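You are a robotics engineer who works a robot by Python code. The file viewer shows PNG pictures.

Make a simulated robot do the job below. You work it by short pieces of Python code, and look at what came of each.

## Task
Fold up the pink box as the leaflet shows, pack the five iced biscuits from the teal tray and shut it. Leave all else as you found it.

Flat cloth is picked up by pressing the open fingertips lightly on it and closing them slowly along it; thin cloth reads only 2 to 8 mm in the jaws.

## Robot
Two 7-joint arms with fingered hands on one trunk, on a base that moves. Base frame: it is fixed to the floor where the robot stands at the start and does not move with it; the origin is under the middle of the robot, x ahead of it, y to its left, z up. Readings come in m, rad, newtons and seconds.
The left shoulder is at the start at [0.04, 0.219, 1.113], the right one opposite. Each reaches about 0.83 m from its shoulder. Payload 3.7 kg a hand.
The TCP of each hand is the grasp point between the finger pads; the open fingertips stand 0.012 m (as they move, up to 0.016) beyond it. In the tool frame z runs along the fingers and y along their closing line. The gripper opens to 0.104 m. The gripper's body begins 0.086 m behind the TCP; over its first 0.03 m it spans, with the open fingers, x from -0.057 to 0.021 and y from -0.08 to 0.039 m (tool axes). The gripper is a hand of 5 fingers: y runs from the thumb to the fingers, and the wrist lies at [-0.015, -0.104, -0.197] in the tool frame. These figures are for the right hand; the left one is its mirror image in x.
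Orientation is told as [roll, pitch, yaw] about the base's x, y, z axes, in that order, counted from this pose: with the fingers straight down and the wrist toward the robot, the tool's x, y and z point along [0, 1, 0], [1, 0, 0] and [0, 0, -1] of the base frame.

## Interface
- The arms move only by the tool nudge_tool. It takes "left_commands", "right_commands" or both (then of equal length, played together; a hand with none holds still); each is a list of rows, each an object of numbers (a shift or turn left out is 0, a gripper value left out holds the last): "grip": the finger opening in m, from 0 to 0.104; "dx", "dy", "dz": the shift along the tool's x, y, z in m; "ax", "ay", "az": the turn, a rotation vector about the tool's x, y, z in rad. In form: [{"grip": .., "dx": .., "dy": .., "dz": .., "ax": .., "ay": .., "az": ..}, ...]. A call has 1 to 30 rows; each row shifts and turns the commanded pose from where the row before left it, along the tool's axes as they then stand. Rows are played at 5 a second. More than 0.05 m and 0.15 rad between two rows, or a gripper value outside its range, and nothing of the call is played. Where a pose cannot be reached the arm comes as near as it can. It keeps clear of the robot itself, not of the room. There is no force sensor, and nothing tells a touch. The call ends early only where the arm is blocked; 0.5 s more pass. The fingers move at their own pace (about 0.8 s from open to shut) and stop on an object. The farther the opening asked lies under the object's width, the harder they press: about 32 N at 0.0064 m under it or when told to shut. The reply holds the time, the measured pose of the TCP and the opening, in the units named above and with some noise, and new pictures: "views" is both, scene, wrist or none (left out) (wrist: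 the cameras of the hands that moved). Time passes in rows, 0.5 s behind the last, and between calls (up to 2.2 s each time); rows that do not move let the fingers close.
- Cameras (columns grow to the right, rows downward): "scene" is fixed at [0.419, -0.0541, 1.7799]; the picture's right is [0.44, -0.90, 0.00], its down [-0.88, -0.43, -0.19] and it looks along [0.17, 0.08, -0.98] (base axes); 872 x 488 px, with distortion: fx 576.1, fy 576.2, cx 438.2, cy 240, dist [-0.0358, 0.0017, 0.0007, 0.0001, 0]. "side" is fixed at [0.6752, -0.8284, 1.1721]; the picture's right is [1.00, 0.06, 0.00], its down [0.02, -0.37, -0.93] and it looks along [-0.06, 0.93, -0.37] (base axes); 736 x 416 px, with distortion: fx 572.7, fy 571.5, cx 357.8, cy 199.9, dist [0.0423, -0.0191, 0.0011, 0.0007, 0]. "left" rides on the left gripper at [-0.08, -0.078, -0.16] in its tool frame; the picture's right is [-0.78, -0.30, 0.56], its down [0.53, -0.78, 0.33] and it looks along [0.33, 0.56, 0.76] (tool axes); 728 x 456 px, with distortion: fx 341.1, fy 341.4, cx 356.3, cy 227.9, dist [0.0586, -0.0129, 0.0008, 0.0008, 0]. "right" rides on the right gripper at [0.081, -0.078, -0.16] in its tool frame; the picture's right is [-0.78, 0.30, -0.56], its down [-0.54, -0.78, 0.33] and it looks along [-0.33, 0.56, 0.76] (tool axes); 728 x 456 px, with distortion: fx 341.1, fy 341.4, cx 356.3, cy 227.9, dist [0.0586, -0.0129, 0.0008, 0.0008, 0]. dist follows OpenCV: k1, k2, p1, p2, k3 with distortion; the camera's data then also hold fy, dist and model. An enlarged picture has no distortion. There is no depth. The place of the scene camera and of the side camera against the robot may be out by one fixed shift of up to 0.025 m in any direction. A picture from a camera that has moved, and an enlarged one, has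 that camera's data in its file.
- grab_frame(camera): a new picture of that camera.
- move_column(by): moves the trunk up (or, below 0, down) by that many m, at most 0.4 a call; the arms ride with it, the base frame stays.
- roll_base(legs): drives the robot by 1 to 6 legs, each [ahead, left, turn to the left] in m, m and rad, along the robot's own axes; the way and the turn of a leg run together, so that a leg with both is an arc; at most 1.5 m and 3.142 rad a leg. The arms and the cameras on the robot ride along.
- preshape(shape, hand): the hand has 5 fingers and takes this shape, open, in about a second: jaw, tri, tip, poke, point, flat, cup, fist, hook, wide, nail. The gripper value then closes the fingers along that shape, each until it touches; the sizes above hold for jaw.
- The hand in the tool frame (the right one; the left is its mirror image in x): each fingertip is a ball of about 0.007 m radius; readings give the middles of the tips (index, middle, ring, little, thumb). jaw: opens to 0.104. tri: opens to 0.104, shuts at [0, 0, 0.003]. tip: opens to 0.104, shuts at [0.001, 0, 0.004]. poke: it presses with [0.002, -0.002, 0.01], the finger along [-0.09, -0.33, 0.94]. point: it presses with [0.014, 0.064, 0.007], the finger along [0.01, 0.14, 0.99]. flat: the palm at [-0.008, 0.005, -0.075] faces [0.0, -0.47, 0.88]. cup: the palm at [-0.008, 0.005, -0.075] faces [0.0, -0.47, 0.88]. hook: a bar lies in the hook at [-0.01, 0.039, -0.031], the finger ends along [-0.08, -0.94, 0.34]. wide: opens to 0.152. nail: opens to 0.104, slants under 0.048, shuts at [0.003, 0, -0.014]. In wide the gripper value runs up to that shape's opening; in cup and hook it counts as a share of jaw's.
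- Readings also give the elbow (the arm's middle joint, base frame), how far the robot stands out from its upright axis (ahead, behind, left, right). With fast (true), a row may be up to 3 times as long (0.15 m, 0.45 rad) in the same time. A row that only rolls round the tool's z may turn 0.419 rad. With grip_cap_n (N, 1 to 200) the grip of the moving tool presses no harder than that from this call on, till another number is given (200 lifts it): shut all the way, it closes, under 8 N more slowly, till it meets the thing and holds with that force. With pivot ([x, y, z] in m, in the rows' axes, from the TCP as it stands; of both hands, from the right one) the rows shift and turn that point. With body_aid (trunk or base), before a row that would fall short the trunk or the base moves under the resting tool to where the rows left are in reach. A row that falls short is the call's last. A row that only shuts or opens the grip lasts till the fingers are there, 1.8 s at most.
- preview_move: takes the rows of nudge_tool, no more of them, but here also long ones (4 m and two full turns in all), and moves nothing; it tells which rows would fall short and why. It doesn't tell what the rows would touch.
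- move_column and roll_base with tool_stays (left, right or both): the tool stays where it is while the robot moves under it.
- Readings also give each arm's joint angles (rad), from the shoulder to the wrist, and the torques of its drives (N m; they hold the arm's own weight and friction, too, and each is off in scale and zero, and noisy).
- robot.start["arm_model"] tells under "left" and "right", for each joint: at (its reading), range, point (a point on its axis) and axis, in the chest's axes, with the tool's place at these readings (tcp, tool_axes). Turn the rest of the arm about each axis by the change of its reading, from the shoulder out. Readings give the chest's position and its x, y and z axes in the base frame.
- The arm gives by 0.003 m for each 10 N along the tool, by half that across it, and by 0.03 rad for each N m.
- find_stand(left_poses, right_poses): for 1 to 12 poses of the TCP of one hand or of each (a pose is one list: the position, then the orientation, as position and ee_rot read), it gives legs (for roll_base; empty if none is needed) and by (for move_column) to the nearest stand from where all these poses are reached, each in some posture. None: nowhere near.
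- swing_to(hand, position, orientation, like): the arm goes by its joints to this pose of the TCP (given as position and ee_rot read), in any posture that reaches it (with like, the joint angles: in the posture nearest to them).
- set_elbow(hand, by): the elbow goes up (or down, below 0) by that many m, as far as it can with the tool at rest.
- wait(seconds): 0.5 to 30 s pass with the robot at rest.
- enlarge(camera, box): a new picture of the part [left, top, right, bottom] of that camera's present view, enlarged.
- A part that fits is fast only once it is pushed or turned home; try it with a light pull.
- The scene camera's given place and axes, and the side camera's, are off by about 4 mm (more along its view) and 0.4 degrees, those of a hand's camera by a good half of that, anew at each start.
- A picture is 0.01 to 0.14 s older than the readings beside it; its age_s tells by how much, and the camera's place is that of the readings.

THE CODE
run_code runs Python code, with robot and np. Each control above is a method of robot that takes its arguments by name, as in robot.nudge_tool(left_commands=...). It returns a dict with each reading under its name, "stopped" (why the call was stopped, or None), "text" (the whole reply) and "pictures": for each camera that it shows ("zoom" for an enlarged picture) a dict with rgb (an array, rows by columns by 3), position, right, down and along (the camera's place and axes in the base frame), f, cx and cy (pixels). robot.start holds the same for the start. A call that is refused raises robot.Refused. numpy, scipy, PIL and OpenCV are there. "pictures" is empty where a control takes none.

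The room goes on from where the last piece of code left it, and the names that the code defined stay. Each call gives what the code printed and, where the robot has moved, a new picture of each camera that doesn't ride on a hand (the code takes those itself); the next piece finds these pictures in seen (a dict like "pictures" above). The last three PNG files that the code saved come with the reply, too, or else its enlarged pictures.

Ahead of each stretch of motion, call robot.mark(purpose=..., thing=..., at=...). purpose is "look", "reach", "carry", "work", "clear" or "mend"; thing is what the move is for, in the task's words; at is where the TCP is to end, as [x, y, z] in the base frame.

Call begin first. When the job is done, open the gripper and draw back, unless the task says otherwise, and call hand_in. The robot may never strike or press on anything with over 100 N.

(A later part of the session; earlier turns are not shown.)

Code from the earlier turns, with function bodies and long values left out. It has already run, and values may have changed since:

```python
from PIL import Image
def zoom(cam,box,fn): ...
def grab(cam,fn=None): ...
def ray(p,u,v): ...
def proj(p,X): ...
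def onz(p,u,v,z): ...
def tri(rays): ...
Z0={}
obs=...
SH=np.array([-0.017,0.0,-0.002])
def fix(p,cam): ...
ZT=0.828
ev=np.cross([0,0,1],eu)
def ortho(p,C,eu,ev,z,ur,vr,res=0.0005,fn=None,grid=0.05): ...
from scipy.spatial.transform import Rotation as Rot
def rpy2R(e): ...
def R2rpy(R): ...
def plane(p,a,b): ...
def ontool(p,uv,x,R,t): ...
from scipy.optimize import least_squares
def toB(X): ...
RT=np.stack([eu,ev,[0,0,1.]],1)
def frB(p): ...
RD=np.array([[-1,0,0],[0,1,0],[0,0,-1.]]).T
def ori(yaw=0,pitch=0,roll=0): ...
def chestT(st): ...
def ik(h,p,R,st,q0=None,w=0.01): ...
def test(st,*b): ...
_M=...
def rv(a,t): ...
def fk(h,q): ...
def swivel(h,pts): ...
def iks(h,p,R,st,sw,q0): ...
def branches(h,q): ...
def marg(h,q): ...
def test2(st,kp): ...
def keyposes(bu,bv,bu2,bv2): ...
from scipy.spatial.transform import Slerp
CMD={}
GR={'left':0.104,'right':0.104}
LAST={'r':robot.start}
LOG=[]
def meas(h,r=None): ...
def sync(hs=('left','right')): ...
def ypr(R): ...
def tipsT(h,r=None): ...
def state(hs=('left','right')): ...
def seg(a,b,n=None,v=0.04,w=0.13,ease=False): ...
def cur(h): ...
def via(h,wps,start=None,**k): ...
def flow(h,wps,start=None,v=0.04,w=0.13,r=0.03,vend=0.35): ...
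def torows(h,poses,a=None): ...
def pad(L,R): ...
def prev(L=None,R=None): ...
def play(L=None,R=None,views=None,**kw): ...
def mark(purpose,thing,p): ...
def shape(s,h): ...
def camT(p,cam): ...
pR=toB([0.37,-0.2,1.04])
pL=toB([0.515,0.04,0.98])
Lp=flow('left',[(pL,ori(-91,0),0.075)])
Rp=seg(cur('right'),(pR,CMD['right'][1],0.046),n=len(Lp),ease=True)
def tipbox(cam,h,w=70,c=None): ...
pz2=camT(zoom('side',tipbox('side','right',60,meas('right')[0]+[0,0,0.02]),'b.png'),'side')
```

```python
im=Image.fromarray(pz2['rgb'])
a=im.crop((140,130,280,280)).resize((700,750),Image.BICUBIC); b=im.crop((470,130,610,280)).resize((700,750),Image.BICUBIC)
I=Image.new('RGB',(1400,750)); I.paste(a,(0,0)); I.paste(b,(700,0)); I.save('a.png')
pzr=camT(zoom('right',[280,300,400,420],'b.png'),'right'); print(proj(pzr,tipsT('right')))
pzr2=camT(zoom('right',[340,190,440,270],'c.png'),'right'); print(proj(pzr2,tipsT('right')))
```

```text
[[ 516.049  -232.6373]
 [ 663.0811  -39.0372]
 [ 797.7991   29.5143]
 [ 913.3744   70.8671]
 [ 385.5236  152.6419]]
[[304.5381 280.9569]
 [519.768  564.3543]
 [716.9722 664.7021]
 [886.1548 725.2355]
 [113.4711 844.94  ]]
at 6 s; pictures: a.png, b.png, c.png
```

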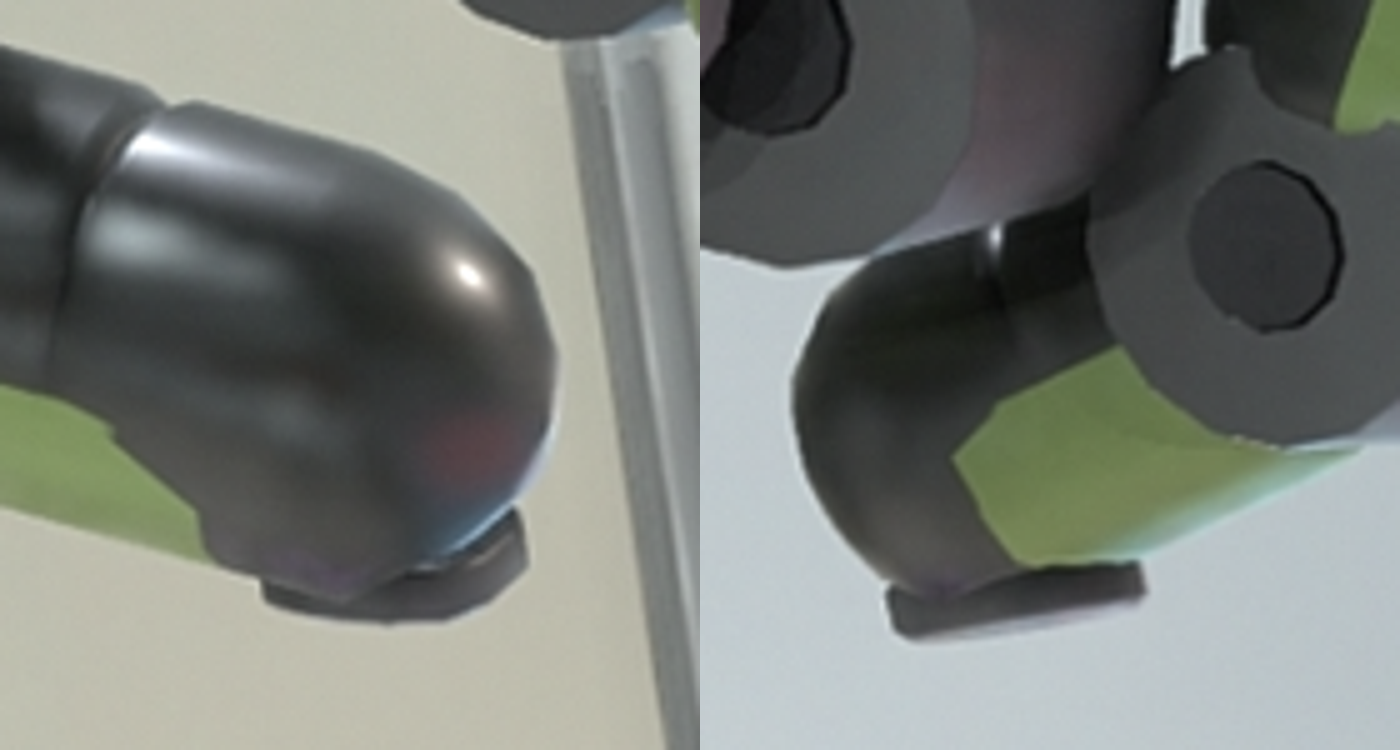

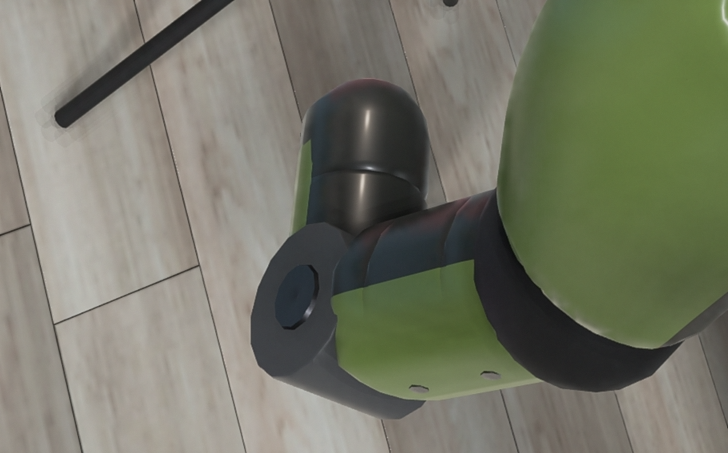

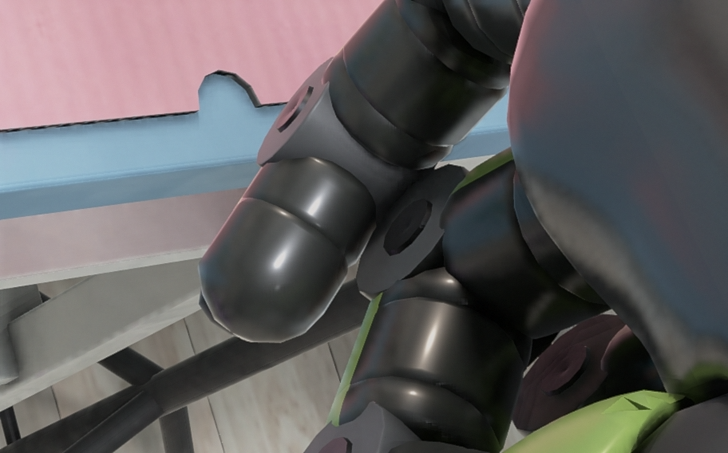

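```python
ST=(-0.25,-0.55,-15,1.21); bu,bv=-0.10,-0.115; z=ZT
kp=[('L hold0','left',(-0.07,0,z+.01),ori(-75)),('L hold1','left',(bu-0.07,bv,z+.01),ori(-75)),
('R fw0','right',(bu+0.04,bv-0.115,z+.01),ori(30,35)),('R fw1','right',(bu+0.05,bv-0.02,z+.06),ori(10,0)),
('R pinch','right',(bu-0.01,bv-0.076,z+.04),ori(0,0)),('R hold','right',(bu-0.01,bv-0.05,z+.01),ori(0,0)),
('L flat0','left',(bu-0.21,bv+0.15,z+0.02),ori(-90,8)),('L flat1','left',(bu-0.21,bv+0.06,z+0.06),ori(-95,8)),
('L side0','left',(bu-0.22,bv-0.06,z+0.01),ori(-60,35)),('L side1','left',(bu-0.115,bv,z+0.03),ori(-90,0)),
('R side0','right',(-0.2+0.22,bv-0.06,z+0.01),ori(50,35)),('R side1','right',(-0.2+0.115,bv,z+0.03),ori(90,0)),
('L bisc','left',(-0.6,-0.03,z+0.01),ori(0,0)),('L bisc2','left',(-0.45,0.13,z+0.01),ori(0,0))]
test2(ST,kp)
q,e,pts=iks('right',(-0.03,-0.30,0.96),ori(28,25),ST,np.radians(45),np.array([0.8,0.5,-0.8,1.6,0.6,-1.2,0.8]))
qg=branches('right',q)[0]; print(qg,e,pts[3],pts[5])
```

```text
L hold0  | e0.00 m 0.3/0.3 q567 [ 0.6 -1.2 -0.6] elb [-0.36 -0.24  1.  ] | e0.00 m 0.5/0.3 q567 [ 0.9 -1.1 -0.5] elb [-0.4  -0.21  1.02] | e0.00 m 0.6/0.2 q567 [ 1.2 -0.9 -0.4] elb [-0.42 -0.18  1.07]
L hold1  | e0.00 m 0.5/0.3 q567 [ 0.6 -1.5 -0.5] elb [-0.45 -0.33  0.92] | e0.00 m 0.7/0.1 q567 [ 0.8 -1.3 -0.2] elb [-0.52 -0.27  0.96] | e0.00 m 0.7/-0.1 q567 [ 1. -1.  0.] elb [-0.55 -0.22  1.03]
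R fw0    | e0.00 m 0.4/0.4 q567 [ 1.1 -0.9 -1. ] elb [-0.01 -0.68  0.91] | e0.00 m 0.4/0.4 q567 [ 1.1 -0.5 -0.8] elb [ 0.1  -0.68  0.94] | e0.00 m 0.4/-0.1 q567 [ 0.5 -0.2  0. ] elb [ 0.19 -0.65  0.99]
R fw1    | e0.00 m 0.4/-0.1 q567 [ 0.3 -1.6  0.1] elb [ 0.04 -0.47  0.92] | e0.00 m 0.5/0.2 q567 [ 0.5 -1.5  0.4] elb [ 0.13 -0.46  0.96] | e0.00 m 0.5/0.3 q567 [ 0.6 -1.3  0.8] elb [ 0.2  -0.43  1.04]
R pinch  | e0.00 m 0.3/-0.3 q567 [-0.  -1.6  0.4] elb [ 0.02 -0.51  0.9 ] | e0.00 m 0.3/-0.1 q567 [ 0.2 -1.6  0.8] elb [ 0.12 -0.46  0.95] | e0.00 m 0.3/0.1 q567 [ 0.3 -1.5  1.2] elb [ 0.17 -0.41  1.03]
R hold   | e0.00 m 0.5/-0.3 q567 [-0.  -1.5  0.4] elb [ 0.02 -0.5   0.9 ] | e0.00 m 0.5/-0.1 q567 [ 0.2 -1.5  0.8] elb [ 0.11 -0.46  0.95] | e0.00 m 0.5/0.0 q567 [ 0.3 -1.4  1.2] elb [ 0.16 -0.41  1.02]
L flat0  | e0.00 m 0.4/0.4 q567 [ 1.  -1.6 -1.3] elb [-0.49 -0.24  0.98] | e0.00 m 0.6/0.6 q567 [ 1.4 -1.4 -1.2] elb [-0.54 -0.23  1.01] | e0.00 m 0.9/0.9 q567 [ 1.7 -1.1 -1.2] elb [-0.58 -0.21  1.06]
L flat1  | e0.00 m 0.2/0.2 q567 [ 1.1 -1.8 -1.1] elb [-0.5  -0.29  0.95] | e0.00 m 0.5/0.5 q567 [ 1.4 -1.5 -1. ] elb [-0.58 -0.27  0.98] | e0.00 m 0.8/0.8 q567 [ 1.7 -1.2 -1. ] elb [-0.63 -0.25  1.05]
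L side0  | e0.00 m 0.4/0.4 q567 [ 1.3 -1.1 -1.2] elb [-0.5  -0.55  0.91] | e0.00 m 0.4/0.4 q567 [ 1.4 -0.8 -1.1] elb [-0.6  -0.54  0.94] | e0.00 m 0.4/0.4 q567 [ 1.6 -0.4 -1.1] elb [-0.68 -0.48  0.99]
L side1  | e0.00 m 0.3/0.3 q567 [ 0.8 -1.7 -0.8] elb [-0.46 -0.32  0.92] | e0.00 m 0.6/0.4 q567 [ 1.1 -1.4 -0.6] elb [-0.54 -0.27  0.97] | e0.00 m 0.7/0.3 q567 [ 1.3 -1.1 -0.4] elb [-0.58 -0.22  1.04]
R side0  | e0.00 m 0.6/0.6 q567 [ 1.4 -1.4 -1.3] elb [ 0.05 -0.55  0.9 ] | e0.00 m 0.9/0.9 q567 [ 1.7 -1.1 -1.3] elb [ 0.13 -0.58  0.94] | e0.00 m 0.8/0.9 q567 [ 2.1 -0.7 -1.4] elb [ 0.2  -0.58  0.99]
R side1  | e0.00 m 0.2/0.2 q567 [ 0.9 -1.8 -1.3] elb [ 0.04 -0.38  0.97] | e0.00 m 0.4/0.4 q567 [ 1.3 -1.6 -1.2] elb [ 0.11 -0.38  1.  ] | e0.00 m 0.7/0.7 q567 [ 1.6 -1.3 -1.1] elb [ 0.15 -0.36  1.06]
L bisc   | e0.00 m 0.6/0.1 q567 [ 0.4 -1.4 -0.2] elb [-0.55 -0.39  0.91] | e0.00 m 0.7/-0.0 q567 [ 0.6 -1.3  0.1] elb [-0.64 -0.42  0.96] | e0.00 m 0.7/0.3 q567 [ 0.7 -1.   0.4] elb [-0.71 -0.41  1.03]
L bisc2  | e0.00 m 0.7/-0.1 q567 [ 0.2 -1.2  0.1] elb [-0.5  -0.26  0.97] | e0.00 m 0.9/0.1 q567 [ 0.4 -1.2  0.4] elb [-0.57 -0.25  1.  ] | e0.00 m 1.0/0.3 q567 [ 0.6 -1.   0.7] elb [-0.61 -0.23  1.05]
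[-0.4527  0.5927  0.1526  2.6348  0.9491 -1.0163 -0.2488] 3.0359550528970454e-14 [ 0.1191 -0.7093  0.9673] [ 0.0668 -0.4501  1.0945]
at 6 s; pictures: none, as the robot has not moved
```

```python
def stand():
    r=LAST['r']; b=toB([*r['robot x, y, heading'][:2],0]); return (b[0],b[1],np.degrees(r['robot x, y, heading'][2])-np.degrees(np.arctan2(ev[1],ev[0])),r['chest position'][2])
pT,RTo=np.array((-0.02,-0.24,0.94)),ori(25,18)
q,e,pts=iks('right',pT,RTo,ST,np.radians(45),np.array([0.8,0.5,-0.8,1.6,0.6,-1.2,0.8])); qg=branches('right',q)[0]; print(qg)
R1,t1=chestT(ST); R0_,t0=chestT(stand())
pn=t0+R0_@R1.T@(pT-t1); Rn=R0_@R1.T@RTo
print(pn,ypr(Rn))
mark('reach','pink box',pT)
shape('jaw','right')
LAST['r']=robot.swing_to(hand='right',position=[float(x) for x in frB(pn)],orientation=[float(x) for x in R2rpy(RT@Rn)],like=[float(x) for x in qg])
sync(['right']); state()
```

```text
[-0.0766  0.696  -0.1582  2.4649  0.7698 -1.1194  0.0216]
[-0.2756 -0.2321  0.9412] [-1.1 18.   0. ]
t 12.0 stopped None base [-0.6185 -0.4095] hd -41.1 chest z 1.2121
left p [-0.3115  0.0065  0.9802] ypr [-91.1  -0.1  -0.1] dev mm [-1.9  0.4  0.2] deg 0.16 grip 0.0764 jaw
   q [0.976, 0.443, -0.852, 1.73, 0.995, -1.384, 0.089] tq [14.81, 0.97, 4.45, 3.77, -0.09, 0.84, 0.01] elb [-0.6846  0.0336  1.0578]
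   tips [[-6.4, 43.5, 4.6], [11.3, 44.3, 3.5], [27.2, 45.0, -0.2], [43.0, 46.9, -13.6], [0.1, -45.0, 3.8]]
right p [-0.2748 -0.2315  0.9407] ypr [-1.2 17.8 -0.2] dev mm [0. 0. 0.] deg 0.00 grip 0.1031 jaw
   q [-0.079, 0.731, -0.178, 2.484, 0.75, -1.103, 0.061] tq [5.03, 5.28, 3.54, 5.02, -0.03, 0.86, 0.06] elb [-0.2688 -0.6585  0.9727]
   tips [[6.1, 55.5, 3.4], [-10.6, 58.4, 3.3], [-27.8, 59.1, 0.4], [-42.3, 53.6, -17.3], [-0.4, -59.1, 1.9]]
at 12 s; pictures: scene, side
```

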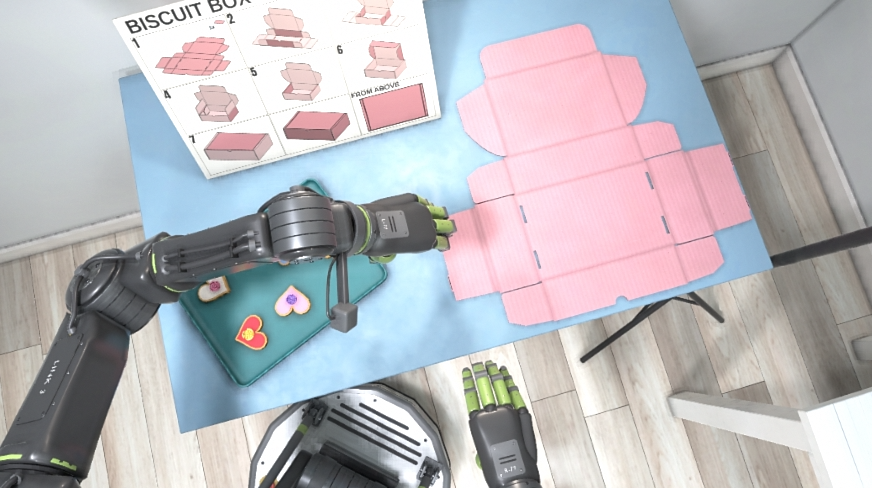

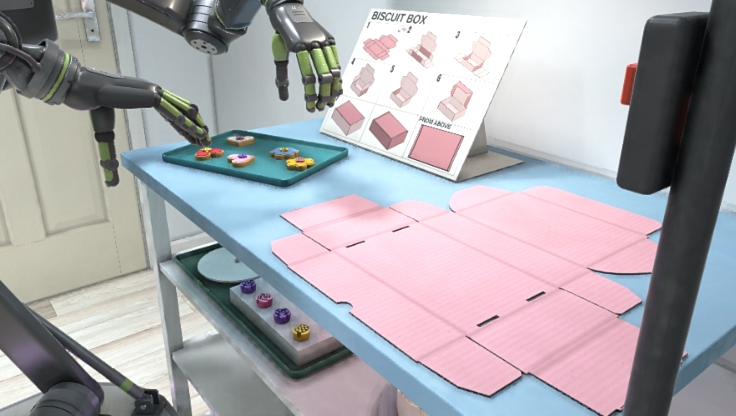

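```python
def leg(to):
    s=stand(); R0_,t0=chestT(s); d=(R0_.T@np.array([to[0]-s[0],to[1]-s[1],0]))[:2]; th=np.radians(to[2]-s[2])
    V=np.eye(2) if abs(th)<1e-4 else np.array([[np.sin(th),-(1-np.cos(th))],[1-np.cos(th),np.sin(th)]])/th
    a=np.linalg.solve(V,d); return [float(a[0]),float(a[1]),float(th)]
l=leg(ST); print(l)
LAST['r']=robot.roll_base(legs=[l]); sync(); state(); print(LAST['r']['stands out'])
pl1=camT(grab('left','a.png'),'left'); pr1=camT(grab('right','b.png'),'right')
```

```text
[0.04958046290605452, -0.3946703637710411, 0.4551893224624971]
t 14.8 stopped None base [-0.2506 -0.5478] hd -15.6 chest z 1.2111
left p [-0.1558 -0.0424  0.98  ] ypr [-65.5   0.1  -0.1] dev mm [0. 0. 0.] deg 0.00 grip 0.0764 jaw
   q [0.976, 0.445, -0.852, 1.731, 0.997, -1.384, 0.089] tq [15.29, 0.2, 4.24, 3.54, -0.14, 0.75, 0.04] elb [-0.5027 -0.1782  1.0576]
   tips [[-6.1, 44.6, 4.6], [11.3, 44.3, 3.5], [27.2, 45.0, -0.2], [43.0, 46.9, -13.6], [0.1, -45.0, 3.8]]
right p [-0.0205 -0.2419  0.9422] ypr [24.3 17.9 -0.1] dev mm [0. 0. 0.] deg 0.00 grip 0.1031 jaw
   q [-0.075, 0.726, -0.183, 2.485, 0.749, -1.105, 0.063] tq [4.32, 5.19, 3.58, 4.42, -0.03, 0.98, 0.03] elb [ 0.1682 -0.6269  0.9689]
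   tips [[6.1, 55.5, 3.4], [-10.6, 58.4, 3.3], [-27.8, 59.1, 0.4], [-42.3, 53.6, -17.3], [-0.4, -59.1, 1.9]]
[0.586, 0.307, 0.419, 0.501]
at 15 s; pictures: scene, side, a.png, b.png
```

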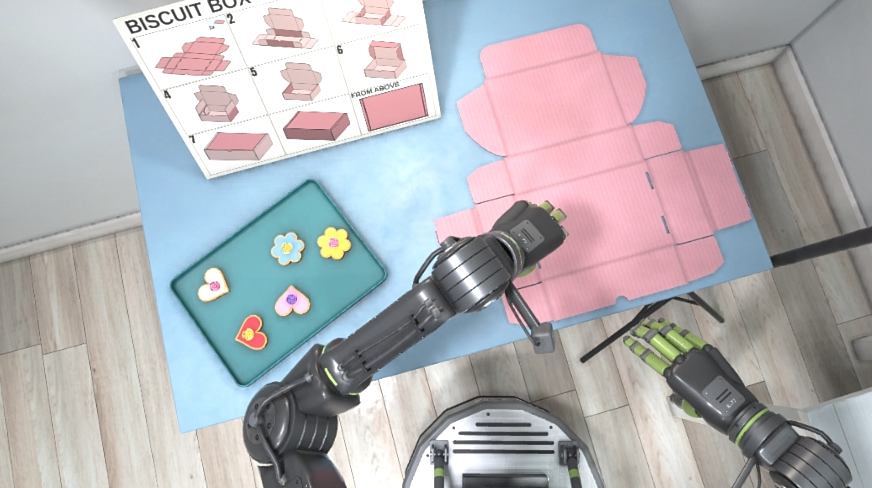

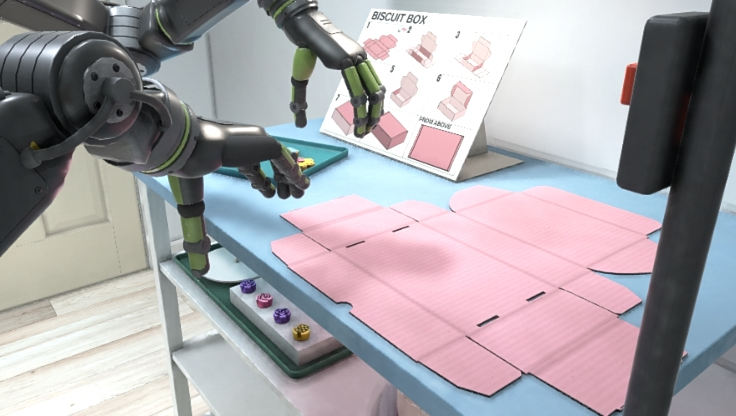

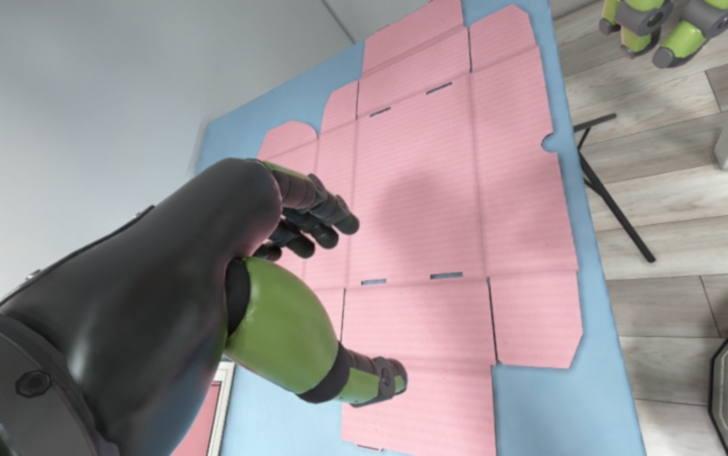

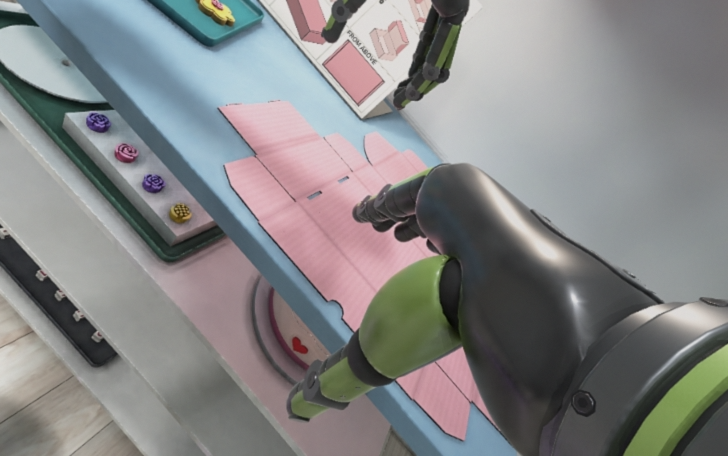

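```python
def zoomraw(cam,box,fn=None):
    r=robot.enlarge(camera=cam,box=[int(b) for b in box]); p=dict(r['pictures']['zoom']); p['cam']=cam
    if fn: Image.fromarray(p['rgb']).save(fn)
    return p
trayz=zoomraw('scene',[150,170,410,395],'tray0.png')
Z1={'left':zoomraw('left',[330,0,620,182],'a.png'),'left2':zoomraw('left',[320,250,620,438],'b.png'),'right':zoomraw('right',[200,85,400,210],'c.png')}
r1=LAST['r']
```

```text
at 15 s; pictures: a.png, b.png, c.png
```

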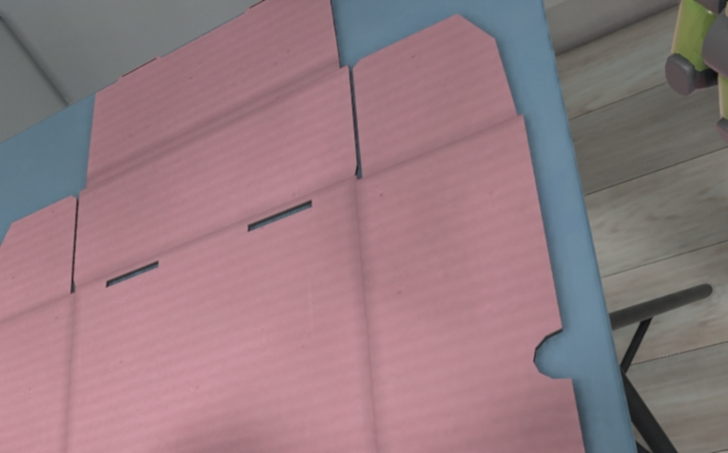

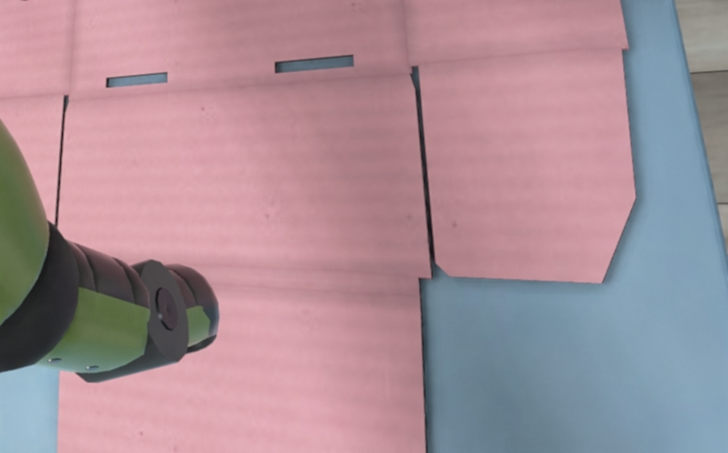

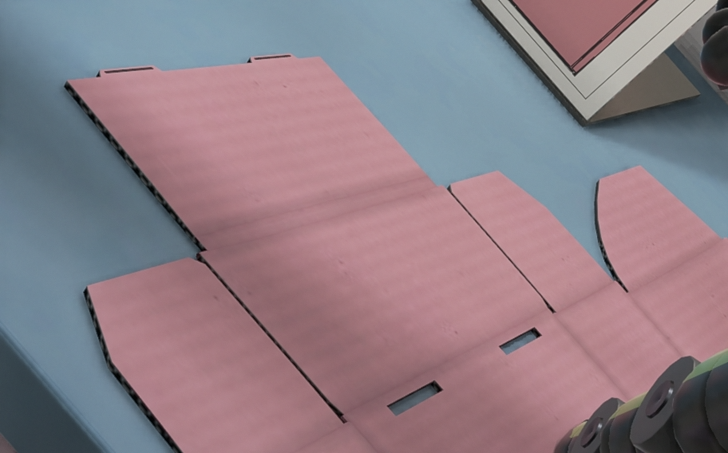

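```python
for c in Z0: Z0[c]['cam']=c
OB=[]
for k,o in obs.items():
    for c,uv in o.items(): OB.append((k,Z0[c],uv,1.2))
OB+=[('RB',Z1['left'],(132.5,274),1.2),('RF',Z1['left'],(280,216),1.2),('fwR',Z1['left'],(523,115),1.5),('eRF',Z1['left'],(457,14),1.5),
('LB',Z1['left2'],(137,79.5),1.2),('LF',Z1['left2'],(314,64),1.2),('eLF',Z1['left2'],(602,283),1.5),('fwL',Z1['left2'],(628,48),1.5),
('LB',Z1['right'],(519.5,341),1.2),('LF',Z1['right'],(414,398.5),1.2),('cLF',Z1['right'],(66,81),1.5),('cLB',Z1['right'],(321,57),1.5),('eLF',Z1['right'],(86,287),1.5),
('eLF',Z0['scene'],(238,456),1.5),('fwL',Z0['scene'],(339,453),1.5),('fwR',Z0['scene'],(643,370),1.5),('eRF',Z0['scene'],(725,323),1.5),
('eLF',Z0['right'],(232,338),1.5),('fwL',Z0['right'],(360,357),1.5),
('eLF',Z0['side'],(19,123),1.5),('fwR',Z0['side'],(265,323),1.5),('eRF',Z0['side'],(387,379),1.5)]
names=sorted(set(o[0] for o in OB)); cams=['scene','side','left','right']
def corr(p,cam,x):
    """x: shift(3; base axes for fixed cameras, camera axes for hand cameras), turn(3, camera axes)"""
    q=dict(p); A=np.stack([p['right'],p['down'],p['along']],1)
    q['position']=np.array(p['position'])+(x[:3] if cam in('scene','side') else A@x[:3])
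    A=A@Rot.from_rotvec(x[3:6]).as_matrix(); q['right'],q['down'],q['along']=A.T
    return q
# fingertip sightings (raw camera data, base frame)
rn=LOG[0]; tipsB=np.array(rn['right_position'])+np.array(rn['right_fingertips'])@rpy2R(rn['right_ee_rot']).T
def raw(pT,cam):
    q=dict(pT); q['position']=frB(pT['position'])-(SH if cam in('scene','side') else 0)
    for k in('right','down','along'): q[k]=RT@pT[k]
    q['cam']=cam; return q
TI=[(raw(pz2,'side'),(211,207),tipsB[4],8),(raw(pz2,'side'),(527,212),tipsB[0],8),(raw(pzr,'right'),(367,137),tipsB[4],14),(raw(pzr2,'right'),(268,282),tipsB[0],14)]
def res(x):
    X={c:x[6*i:6*i+6] for i,c in enumerate(cams)}; sh=x[24:27]; zt=x[27]; pts={n:np.array([*x[28+2*i:30+2*i],zt]) for i,n in enumerate(names)}
    r=[]
    for k,p,uv,s in OB: r+=list((proj(corr(p,p['cam'],X[p['cam']]),pts[k])[0]-uv)/s)
    for p,uv,Xw,s in TI: r+=list((proj(corr(p,p['cam'],X[p['cam']]),Xw)[0]-uv)/s)
    for c in cams:
        f=c in('scene','side'); r+=list((X[c][:3]-(sh if f else 0))/(0.003 if f else 0.0015))+list(X[c][3:]/np.radians(0.3 if f else 0.18))
    r+=list(sh/0.015); return np.array(r)
x0=np.zeros(28+2*len(names)); x0[27]=0.828
for i,n in enumerate(names):
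    o=[o for o in OB if o[0]==n][0]; x0[28+2*i:30+2*i]=onz(o[1],*o[2],0.828)[:2]
sol=least_squares(res,x0,x_scale=0.001); x=sol.x
CAL={c:x[6*i:6*i+6].copy() for i,c in enumerate(cams)}
cov=np.linalg.inv(sol.jac.T@sol.jac)
print('zt',x[27],np.sqrt(cov[27,27]),'sh',x[24:27]); 
for c in cams: print(c,CAL[c][:3]*1000,np.degrees(CAL[c][3:]))
for i,n in enumerate(names): print(n,toB([*x[28+2*i:30+2*i],0])[:2]*1000)
print(np.round(sol.fun,1))
```

```text
zt 0.8244885932150019 0.0009648301438090883 sh [-0.0134  0.0022 -0.0074]
scene [-12.6984   1.8105  -6.68  ] [ 0.0409 -0.0064 -0.0786]
side [-14.7155   2.5942  -8.383 ] [ 0.1381 -0.1259 -0.1417]
left [-1.2434  1.8523  3.1044] [-0.2427 -0.1129 -0.1048]
right [ 1.7681 -0.274  -2.0978] [0.0271 0.0315 0.0233]
LB [-112.7914   45.3224]
LF [-112.6357  -35.3331]
RB [114.6629  45.4912]
RF [114.9103 -35.0515]
cLB [-260.9521   75.6403]
cLF [-261.1778  -65.2798]
eLF [-187.6206 -121.9214]
eRF [ 190.3169 -121.2746]
fwL [-116.3468 -139.4344]
fwR [ 118.5442 -139.3384]
[-0.2  0.2  0.4 -0.4  0.3 -0.3  1.1  0.8  0.2  0.4  0.4 -0.5  0.3 -0.2  0.8  0.5 -0.4  0.6  1.1 -0.2  0.4  0.  -0.3  0.4  1.5  0.2  0.2 -0.4 -0.2
  0.5 -0.3 -0.8 -0.2  0.   0.1 -0.9  0.1 -1.7  0.  -0.5  0.2 -0.8 -2.  -0.5 -0.   0.5 -0.1  0.4 -0.2 -0.4  0.2  0.1  0.3  0.7  0.3  0.4 -0.6 -0.3
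 -0.4  0.3  0.  -0.2  0.3 -0.7 -0.5  0.5 -1.5  1.3 -0.6 -0.4  0.5  0.2  0.2  0.6 -0.1 -0.1  0.4 -1.1  0.3  0.5  0.5  0.4  0.1 -0.3 -0.4 -0.3 -0.6
  0.2 -0.5  0.6  0.4  0.6  0.3  0.9  1.2  0.1  0.2 -0.1  0.2  0.1 -0.  -0.3 -0.4  0.1 -0.3  0.5 -0.4 -0.5 -0.8  1.2  2.1 -1.3 -0.6 -0.6  1.2 -0.2
 -1.4  0.2  0.2  0.1 -0.9  0.1 -0.5]
at 15 s; pictures: none, as the robot has not moved
```

```python
def camT(p,cam=None):
    cam=cam or p['cam']; q=corr(p,cam,CAL[cam]); q['position']=toB(q['position'])
    for k in ('right','down','along'): q[k]=RT.T@np.array(q[k])
    return q
def Z(cam,box,fn=None): return camT(zoomraw(cam,box,fn))
def G(cam,fn=None): return camT(grab(cam,fn),cam)
def orthoT(p,z,ur,vr,res=0.0005,fn=None,grid=0.05): return ortho(p,np.zeros(3),np.array([1.,0,0]),np.array([0,1.,0]),z,ur,vr,res,fn,grid)
ZT=0.8245; ZB=0.8215
tq0=np.array(LAST['r']['left_joint torques'])
tgt=np.array([-0.068,0.005,ZT+0.0113-0.002])
mark('reach','pink box',tgt)
Lp=flow('left',[(tgt+[0,0,0.05],ori(-75),0.06),(tgt+[0,0,0.006],None,None)])
Lp+=via('left',[(tgt,None,None)],start=Lp[-1],v=0.003)
play(Lp); state(['left'])
G('left','a.png')
orthoT(camT(trayz),ZB+0.016,(-0.72,-0.33),(-0.14,0.22),0.0004,'b.png',0.02);
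```

```text
t 16.7 stopped None base [-0.2505 -0.5479] hd -15.6 chest z 1.2128
left p [-0.0659  0.0033  0.8349] ypr [-75.1  -0.2   0.2] dev mm [ 2.1 -1.7  1.1] deg 0.29 grip 0.0594 jaw
   q [0.941, 0.12, -0.951, 1.021, 1.021, -1.014, -0.426] tq [14.93, -0.37, 2.57, 4.35, 0.09, 0.54, -0.05] elb [-0.4019 -0.1898  1.0342]
   tips [[-5.4, 36.8, 3.3], [10.9, 36.7, 4.2], [26.9, 38.0, 0.1], [42.3, 40.1, -11.7], [-0.2, -37.2, 2.8]]
at 17 s; pictures: scene, side, a.png, b.png
```

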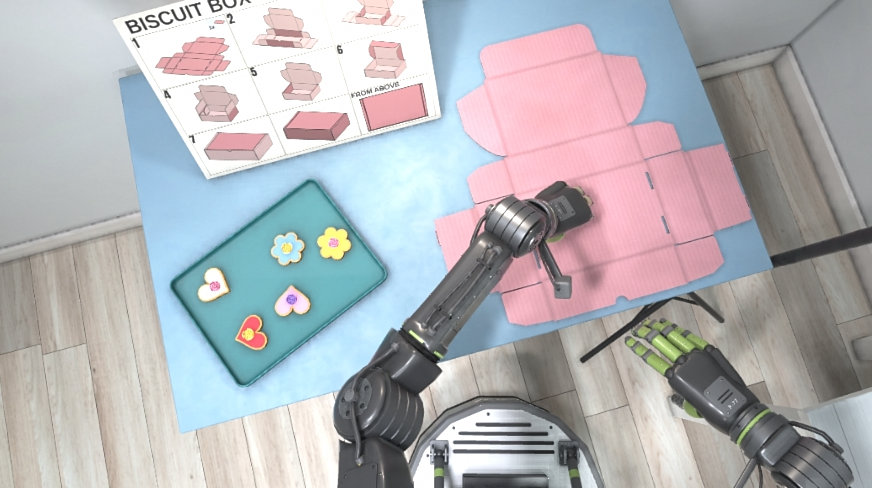

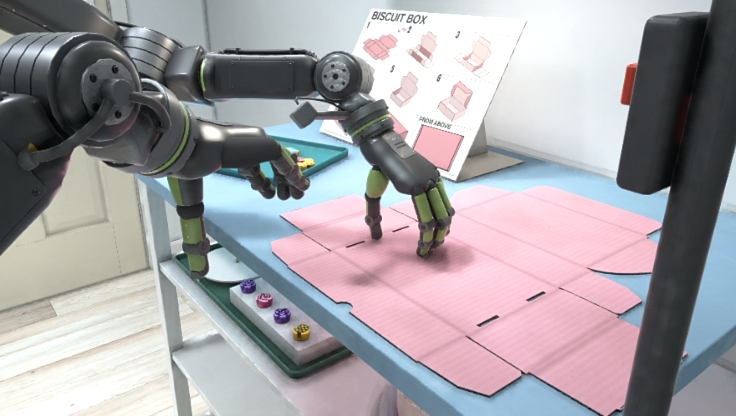

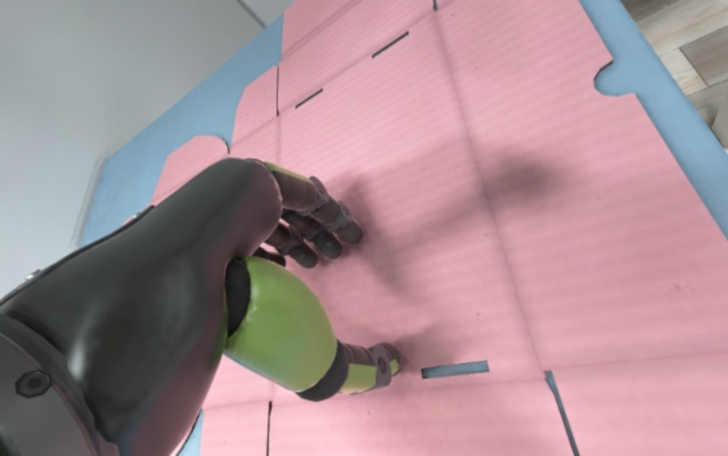

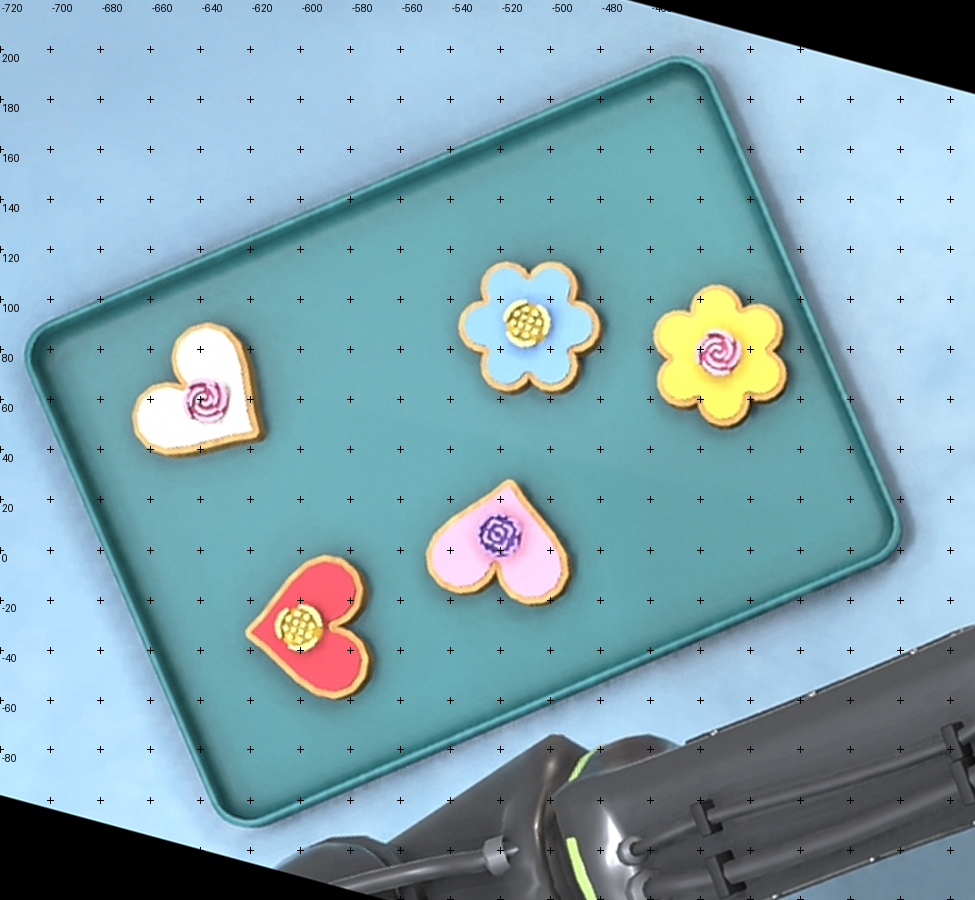

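```python
def jac(h,q):
    P,A,at,tcp,Rt,_=_M[h]; R=np.eye(3); t=np.zeros(3); pts=[];axs=[]
    for i in range(7):
        pts.append(R@P[i]+t); axs.append(R@A[i]); Ri=rv(A[i],q[i]-at[i]); t=R@(P[i]-Ri@P[i])+t; R=R@Ri
    return R@tcp+t,R@Rt,np.array(pts),np.array(axs)
def greg(h,q):
    p,R,pts,axs=jac(h,q); g=np.array([0,0,9.81]); Y=np.zeros((7,5+14))
    for j in range(7):
        if j<3: Y[j,0]=axs[j]@np.cross(pts[3]-pts[j],g)
        if j<4: Y[j,1]=axs[j]@np.cross(pts[5]-pts[j],g)
        for k in range(3): Y[j,2+k]=axs[j]@np.cross(R[:,k]*(-1 if (k==0 and h=='left') else 1),g)
        Y[j,5+j+(7 if h=='right' else 0)]=1
    return Y
FREE=[(h,r) for r in (robot.start,LOG[0],r1) for h in('left','right')]
SIG=np.array([0.7,0.6,0.4,0.4,0.1,0.1,0.04])
def fitg():
    global GP
    A=np.vstack([greg(h,r[h+'_joint angles'])/SIG[:,None] for h,r in FREE]+[np.hstack([np.zeros((14,5)),np.diag(1/np.tile(SIG*0.5,2))])])
    b=np.concatenate([np.array(r[h+'_joint torques'])/SIG for h,r in FREE]+[np.zeros(14)])
    GP=np.linalg.lstsq(A,b,rcond=None)[0]; return (A@GP-b)[:-14].reshape(-1,7)*SIG
print(fitg(),GP)
def force(h,r=None,at=(0,0,0)):
    """force of the surroundings on the hand, table axes"""
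    r=r or LAST['r']; q=r[h+'_joint angles']; p,R,pts,axs=jac(h,q); p=p+R@np.array(at)
    J=np.array([np.cross(axs[j],p-pts[j]) for j in range(7)])
    d=np.array(r[h+'_joint torques'])-greg(h,q)@GP
    F=-np.linalg.lstsq(J/SIG[:,None],d/SIG,rcond=None)[0]
    return np.round(RT.T@np.array(r['chest axes']).T@F,1)
print(force('left'),force('right'))
pz=Z('left',[280,170,440,400],'a.png')
pz=Z('side',[350,200,480,275],'b.png')
```

```text
[[-0.0101 -0.0099  0.5403 -0.5428  0.0244 -0.0243  0.0067]
 [-0.3003  0.2651 -0.1394 -0.0442  0.0097 -0.0063 -0.0113]
 [-0.0783 -0.5876  0.3815 -0.6175  0.0131 -0.0154 -0.013 ]
 [-0.1833  0.4374  0.0283 -0.005  -0.0441 -0.0152 -0.0214]
 [-0.523   0.4705  0.7467 -0.3362  0.0754  0.0246 -0.0131]
 [ 0.1627  0.1717 -0.2548 -0.3137  0.0092  0.0228  0.0066]] [ 2.7617  1.8043  0.0037  0.0785  0.0895  0.1529  0.0317 -0.4171  0.3741 -0.0282  0.0038  0.0049  0.0802 -0.2185  0.0915  0.0907  0.0063 -0.0003
  0.0065]
[-0.1 -0.5  3. ] [-0.5  0.9 -0.7]
at 17 s; pictures: a.png, b.png
```

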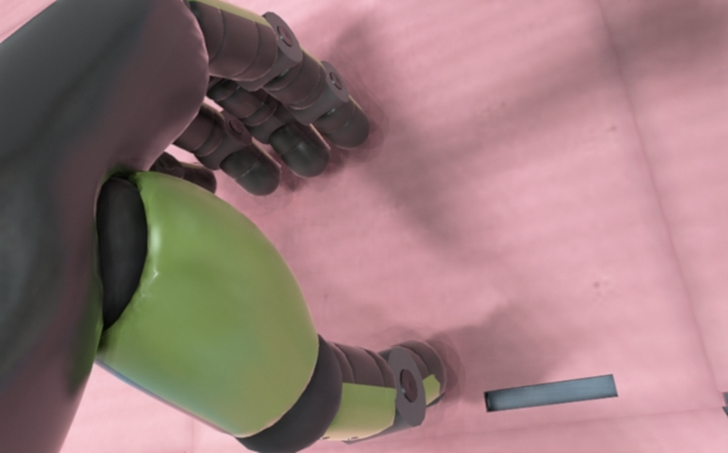

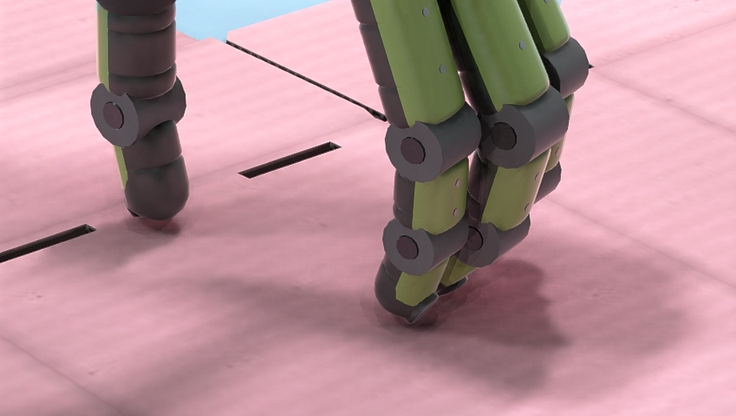

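```python
BOX=np.array([-0.10,-0.11])
def thumb_pose(T,R,g,h='right'):
    return (np.array(T)-R@np.array([0,-(g/2+0.0073),0.003]),R,g)
def fw_pose(th,u,yaw,pitch,g=0.06,o=0.014,back=0):
    R=ori(yaw,pitch); a3=-R[:,2]; ph=np.arctan2(-a3[1],a3[2]); t=np.radians(th)
    H=np.array([BOX[1]-0.076,ZB+0.0015]); d=np.array([-np.cos(t),np.sin(t)]); n=np.array([-np.sin(t),-np.cos(t)])
    a=np.array([-np.sin(ph),np.cos(ph)]); m=np.array([-np.cos(ph),-np.sin(ph)])
    if np.pi/2-ph-t>0: T=H+0.069*d+0.0015*n+(0.0075+back)*m-o*a
    else: T=H+(0.069-o)*d+(0.009+back)*n
    return thumb_pose([u,T[0],T[1]],R,g)
p0=CMD['left'][0]+[0,0,-0.0015]
Lp=[(p0,ori(-75,0.8),0.06)]
Lp+=flow('left',[(p0+[-0.015,-0.06,0],None,None),(p0+[-0.101,-0.115,0],None,None)],start=Lp[-1],v=0.02)
pre=fw_pose(0,BOX[0]+0.055,22,35,back=0.022)
Rp=seg(cur('right'),(pre[0]+[0,-0.01,0.03],pre[1],pre[2]),n=len(Lp)-3,ease=True)
Rp+=seg(Rp[-1],pre,n=3,ease=True)
print(len(Lp),pre[0]); prev(Lp,Rp)
```

```text
11 [-0.0558 -0.2454  0.8175]
every row is in reach
left fingertips at the last pose, as now bent (base frame): [[0.548, -0.169, 0.829], [0.557, -0.155, 0.829], [0.567, -0.143, 0.833], [0.578, -0.13, 0.845], [0.49, -0.123, 0.829]]
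right fingertips at the last pose, as now bent (base frame): [[0.508, -0.273, 0.845], [0.525, -0.278, 0.847], [0.539, -0.288, 0.85], [0.545, -0.307, 0.861], [0.471, -0.36, 0.781]]
at 17 s; pictures: scene, side
```

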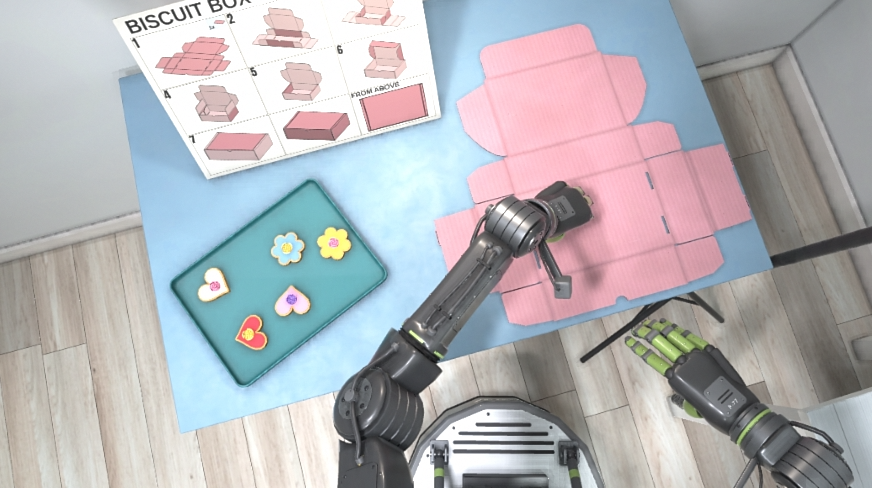

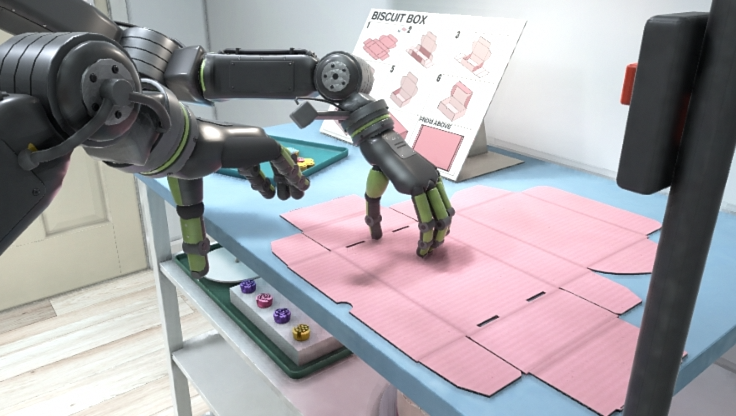

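```python
pre=(pre[0]+[0,-0.006,0.008],pre[1],pre[2])
Rp=seg(cur('right'),(pre[0]+[0,-0.005,0.02],pre[1],pre[2]),n=len(Lp)-2,ease=True); Rp+=seg(Rp[-1],pre,n=2)
mark('carry','pink box',Lp[-1][0])
play(Lp,Rp); state(); print(force('left'),force('right')); FREE.append(('right',LAST['r']))
pz=Z('scene',[380,90,740,420]); orthoT(pz,ZT,(-0.42,0.22),(-0.3,0.28),0.0006,'a.png',0.02)
G('right','b.png');G('left','c.png');
```

```text
t 19.4 stopped None base [-0.2505 -0.5479] hd -15.6 chest z 1.2114
left p [-0.1666 -0.1113  0.8358] ypr [-75.    0.3   0.3] dev mm [ 2.4 -1.3  3.5] deg 0.54 grip 0.0619 jaw
   q [0.654, 0.524, -0.962, 1.791, 0.881, -1.093, -0.094] tq [9.85, 2.53, 2.38, 3.62, 0.28, 0.11, -0.01] elb [-0.5438 -0.2363  0.9971]
   tips [[-5.4, 36.8, 3.3], [10.9, 36.7, 4.2], [26.9, 38.0, 0.1], [42.3, 40.1, -11.7], [-1.6, -39.0, 3.4]]
right p [-0.0547 -0.2526  0.824 ] ypr [22.  35.1  0. ] dev mm [ 1.1 -1.2 -1.5] deg 0.14 grip 0.0563 jaw
   q [-0.44, 0.63, -0.354, 2.161, 0.597, -0.241, -0.25] tq [1.01, 3.16, 2.52, 7.24, 0.01, 0.95, 0.06] elb [ 0.1167 -0.7079  0.9699]
   tips [[5.9, 39.8, 5.9], [-10.6, 35.2, 3.4], [-26.8, 37.4, 0.2], [-43.2, 40.0, -11.5], [0.4, -29.2, 2.9]]
[0.8 1.6 4.2] [-1.   3.2 -1.8]
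at 19 s; pictures: scene, side, a.png, b.png, c.png
```

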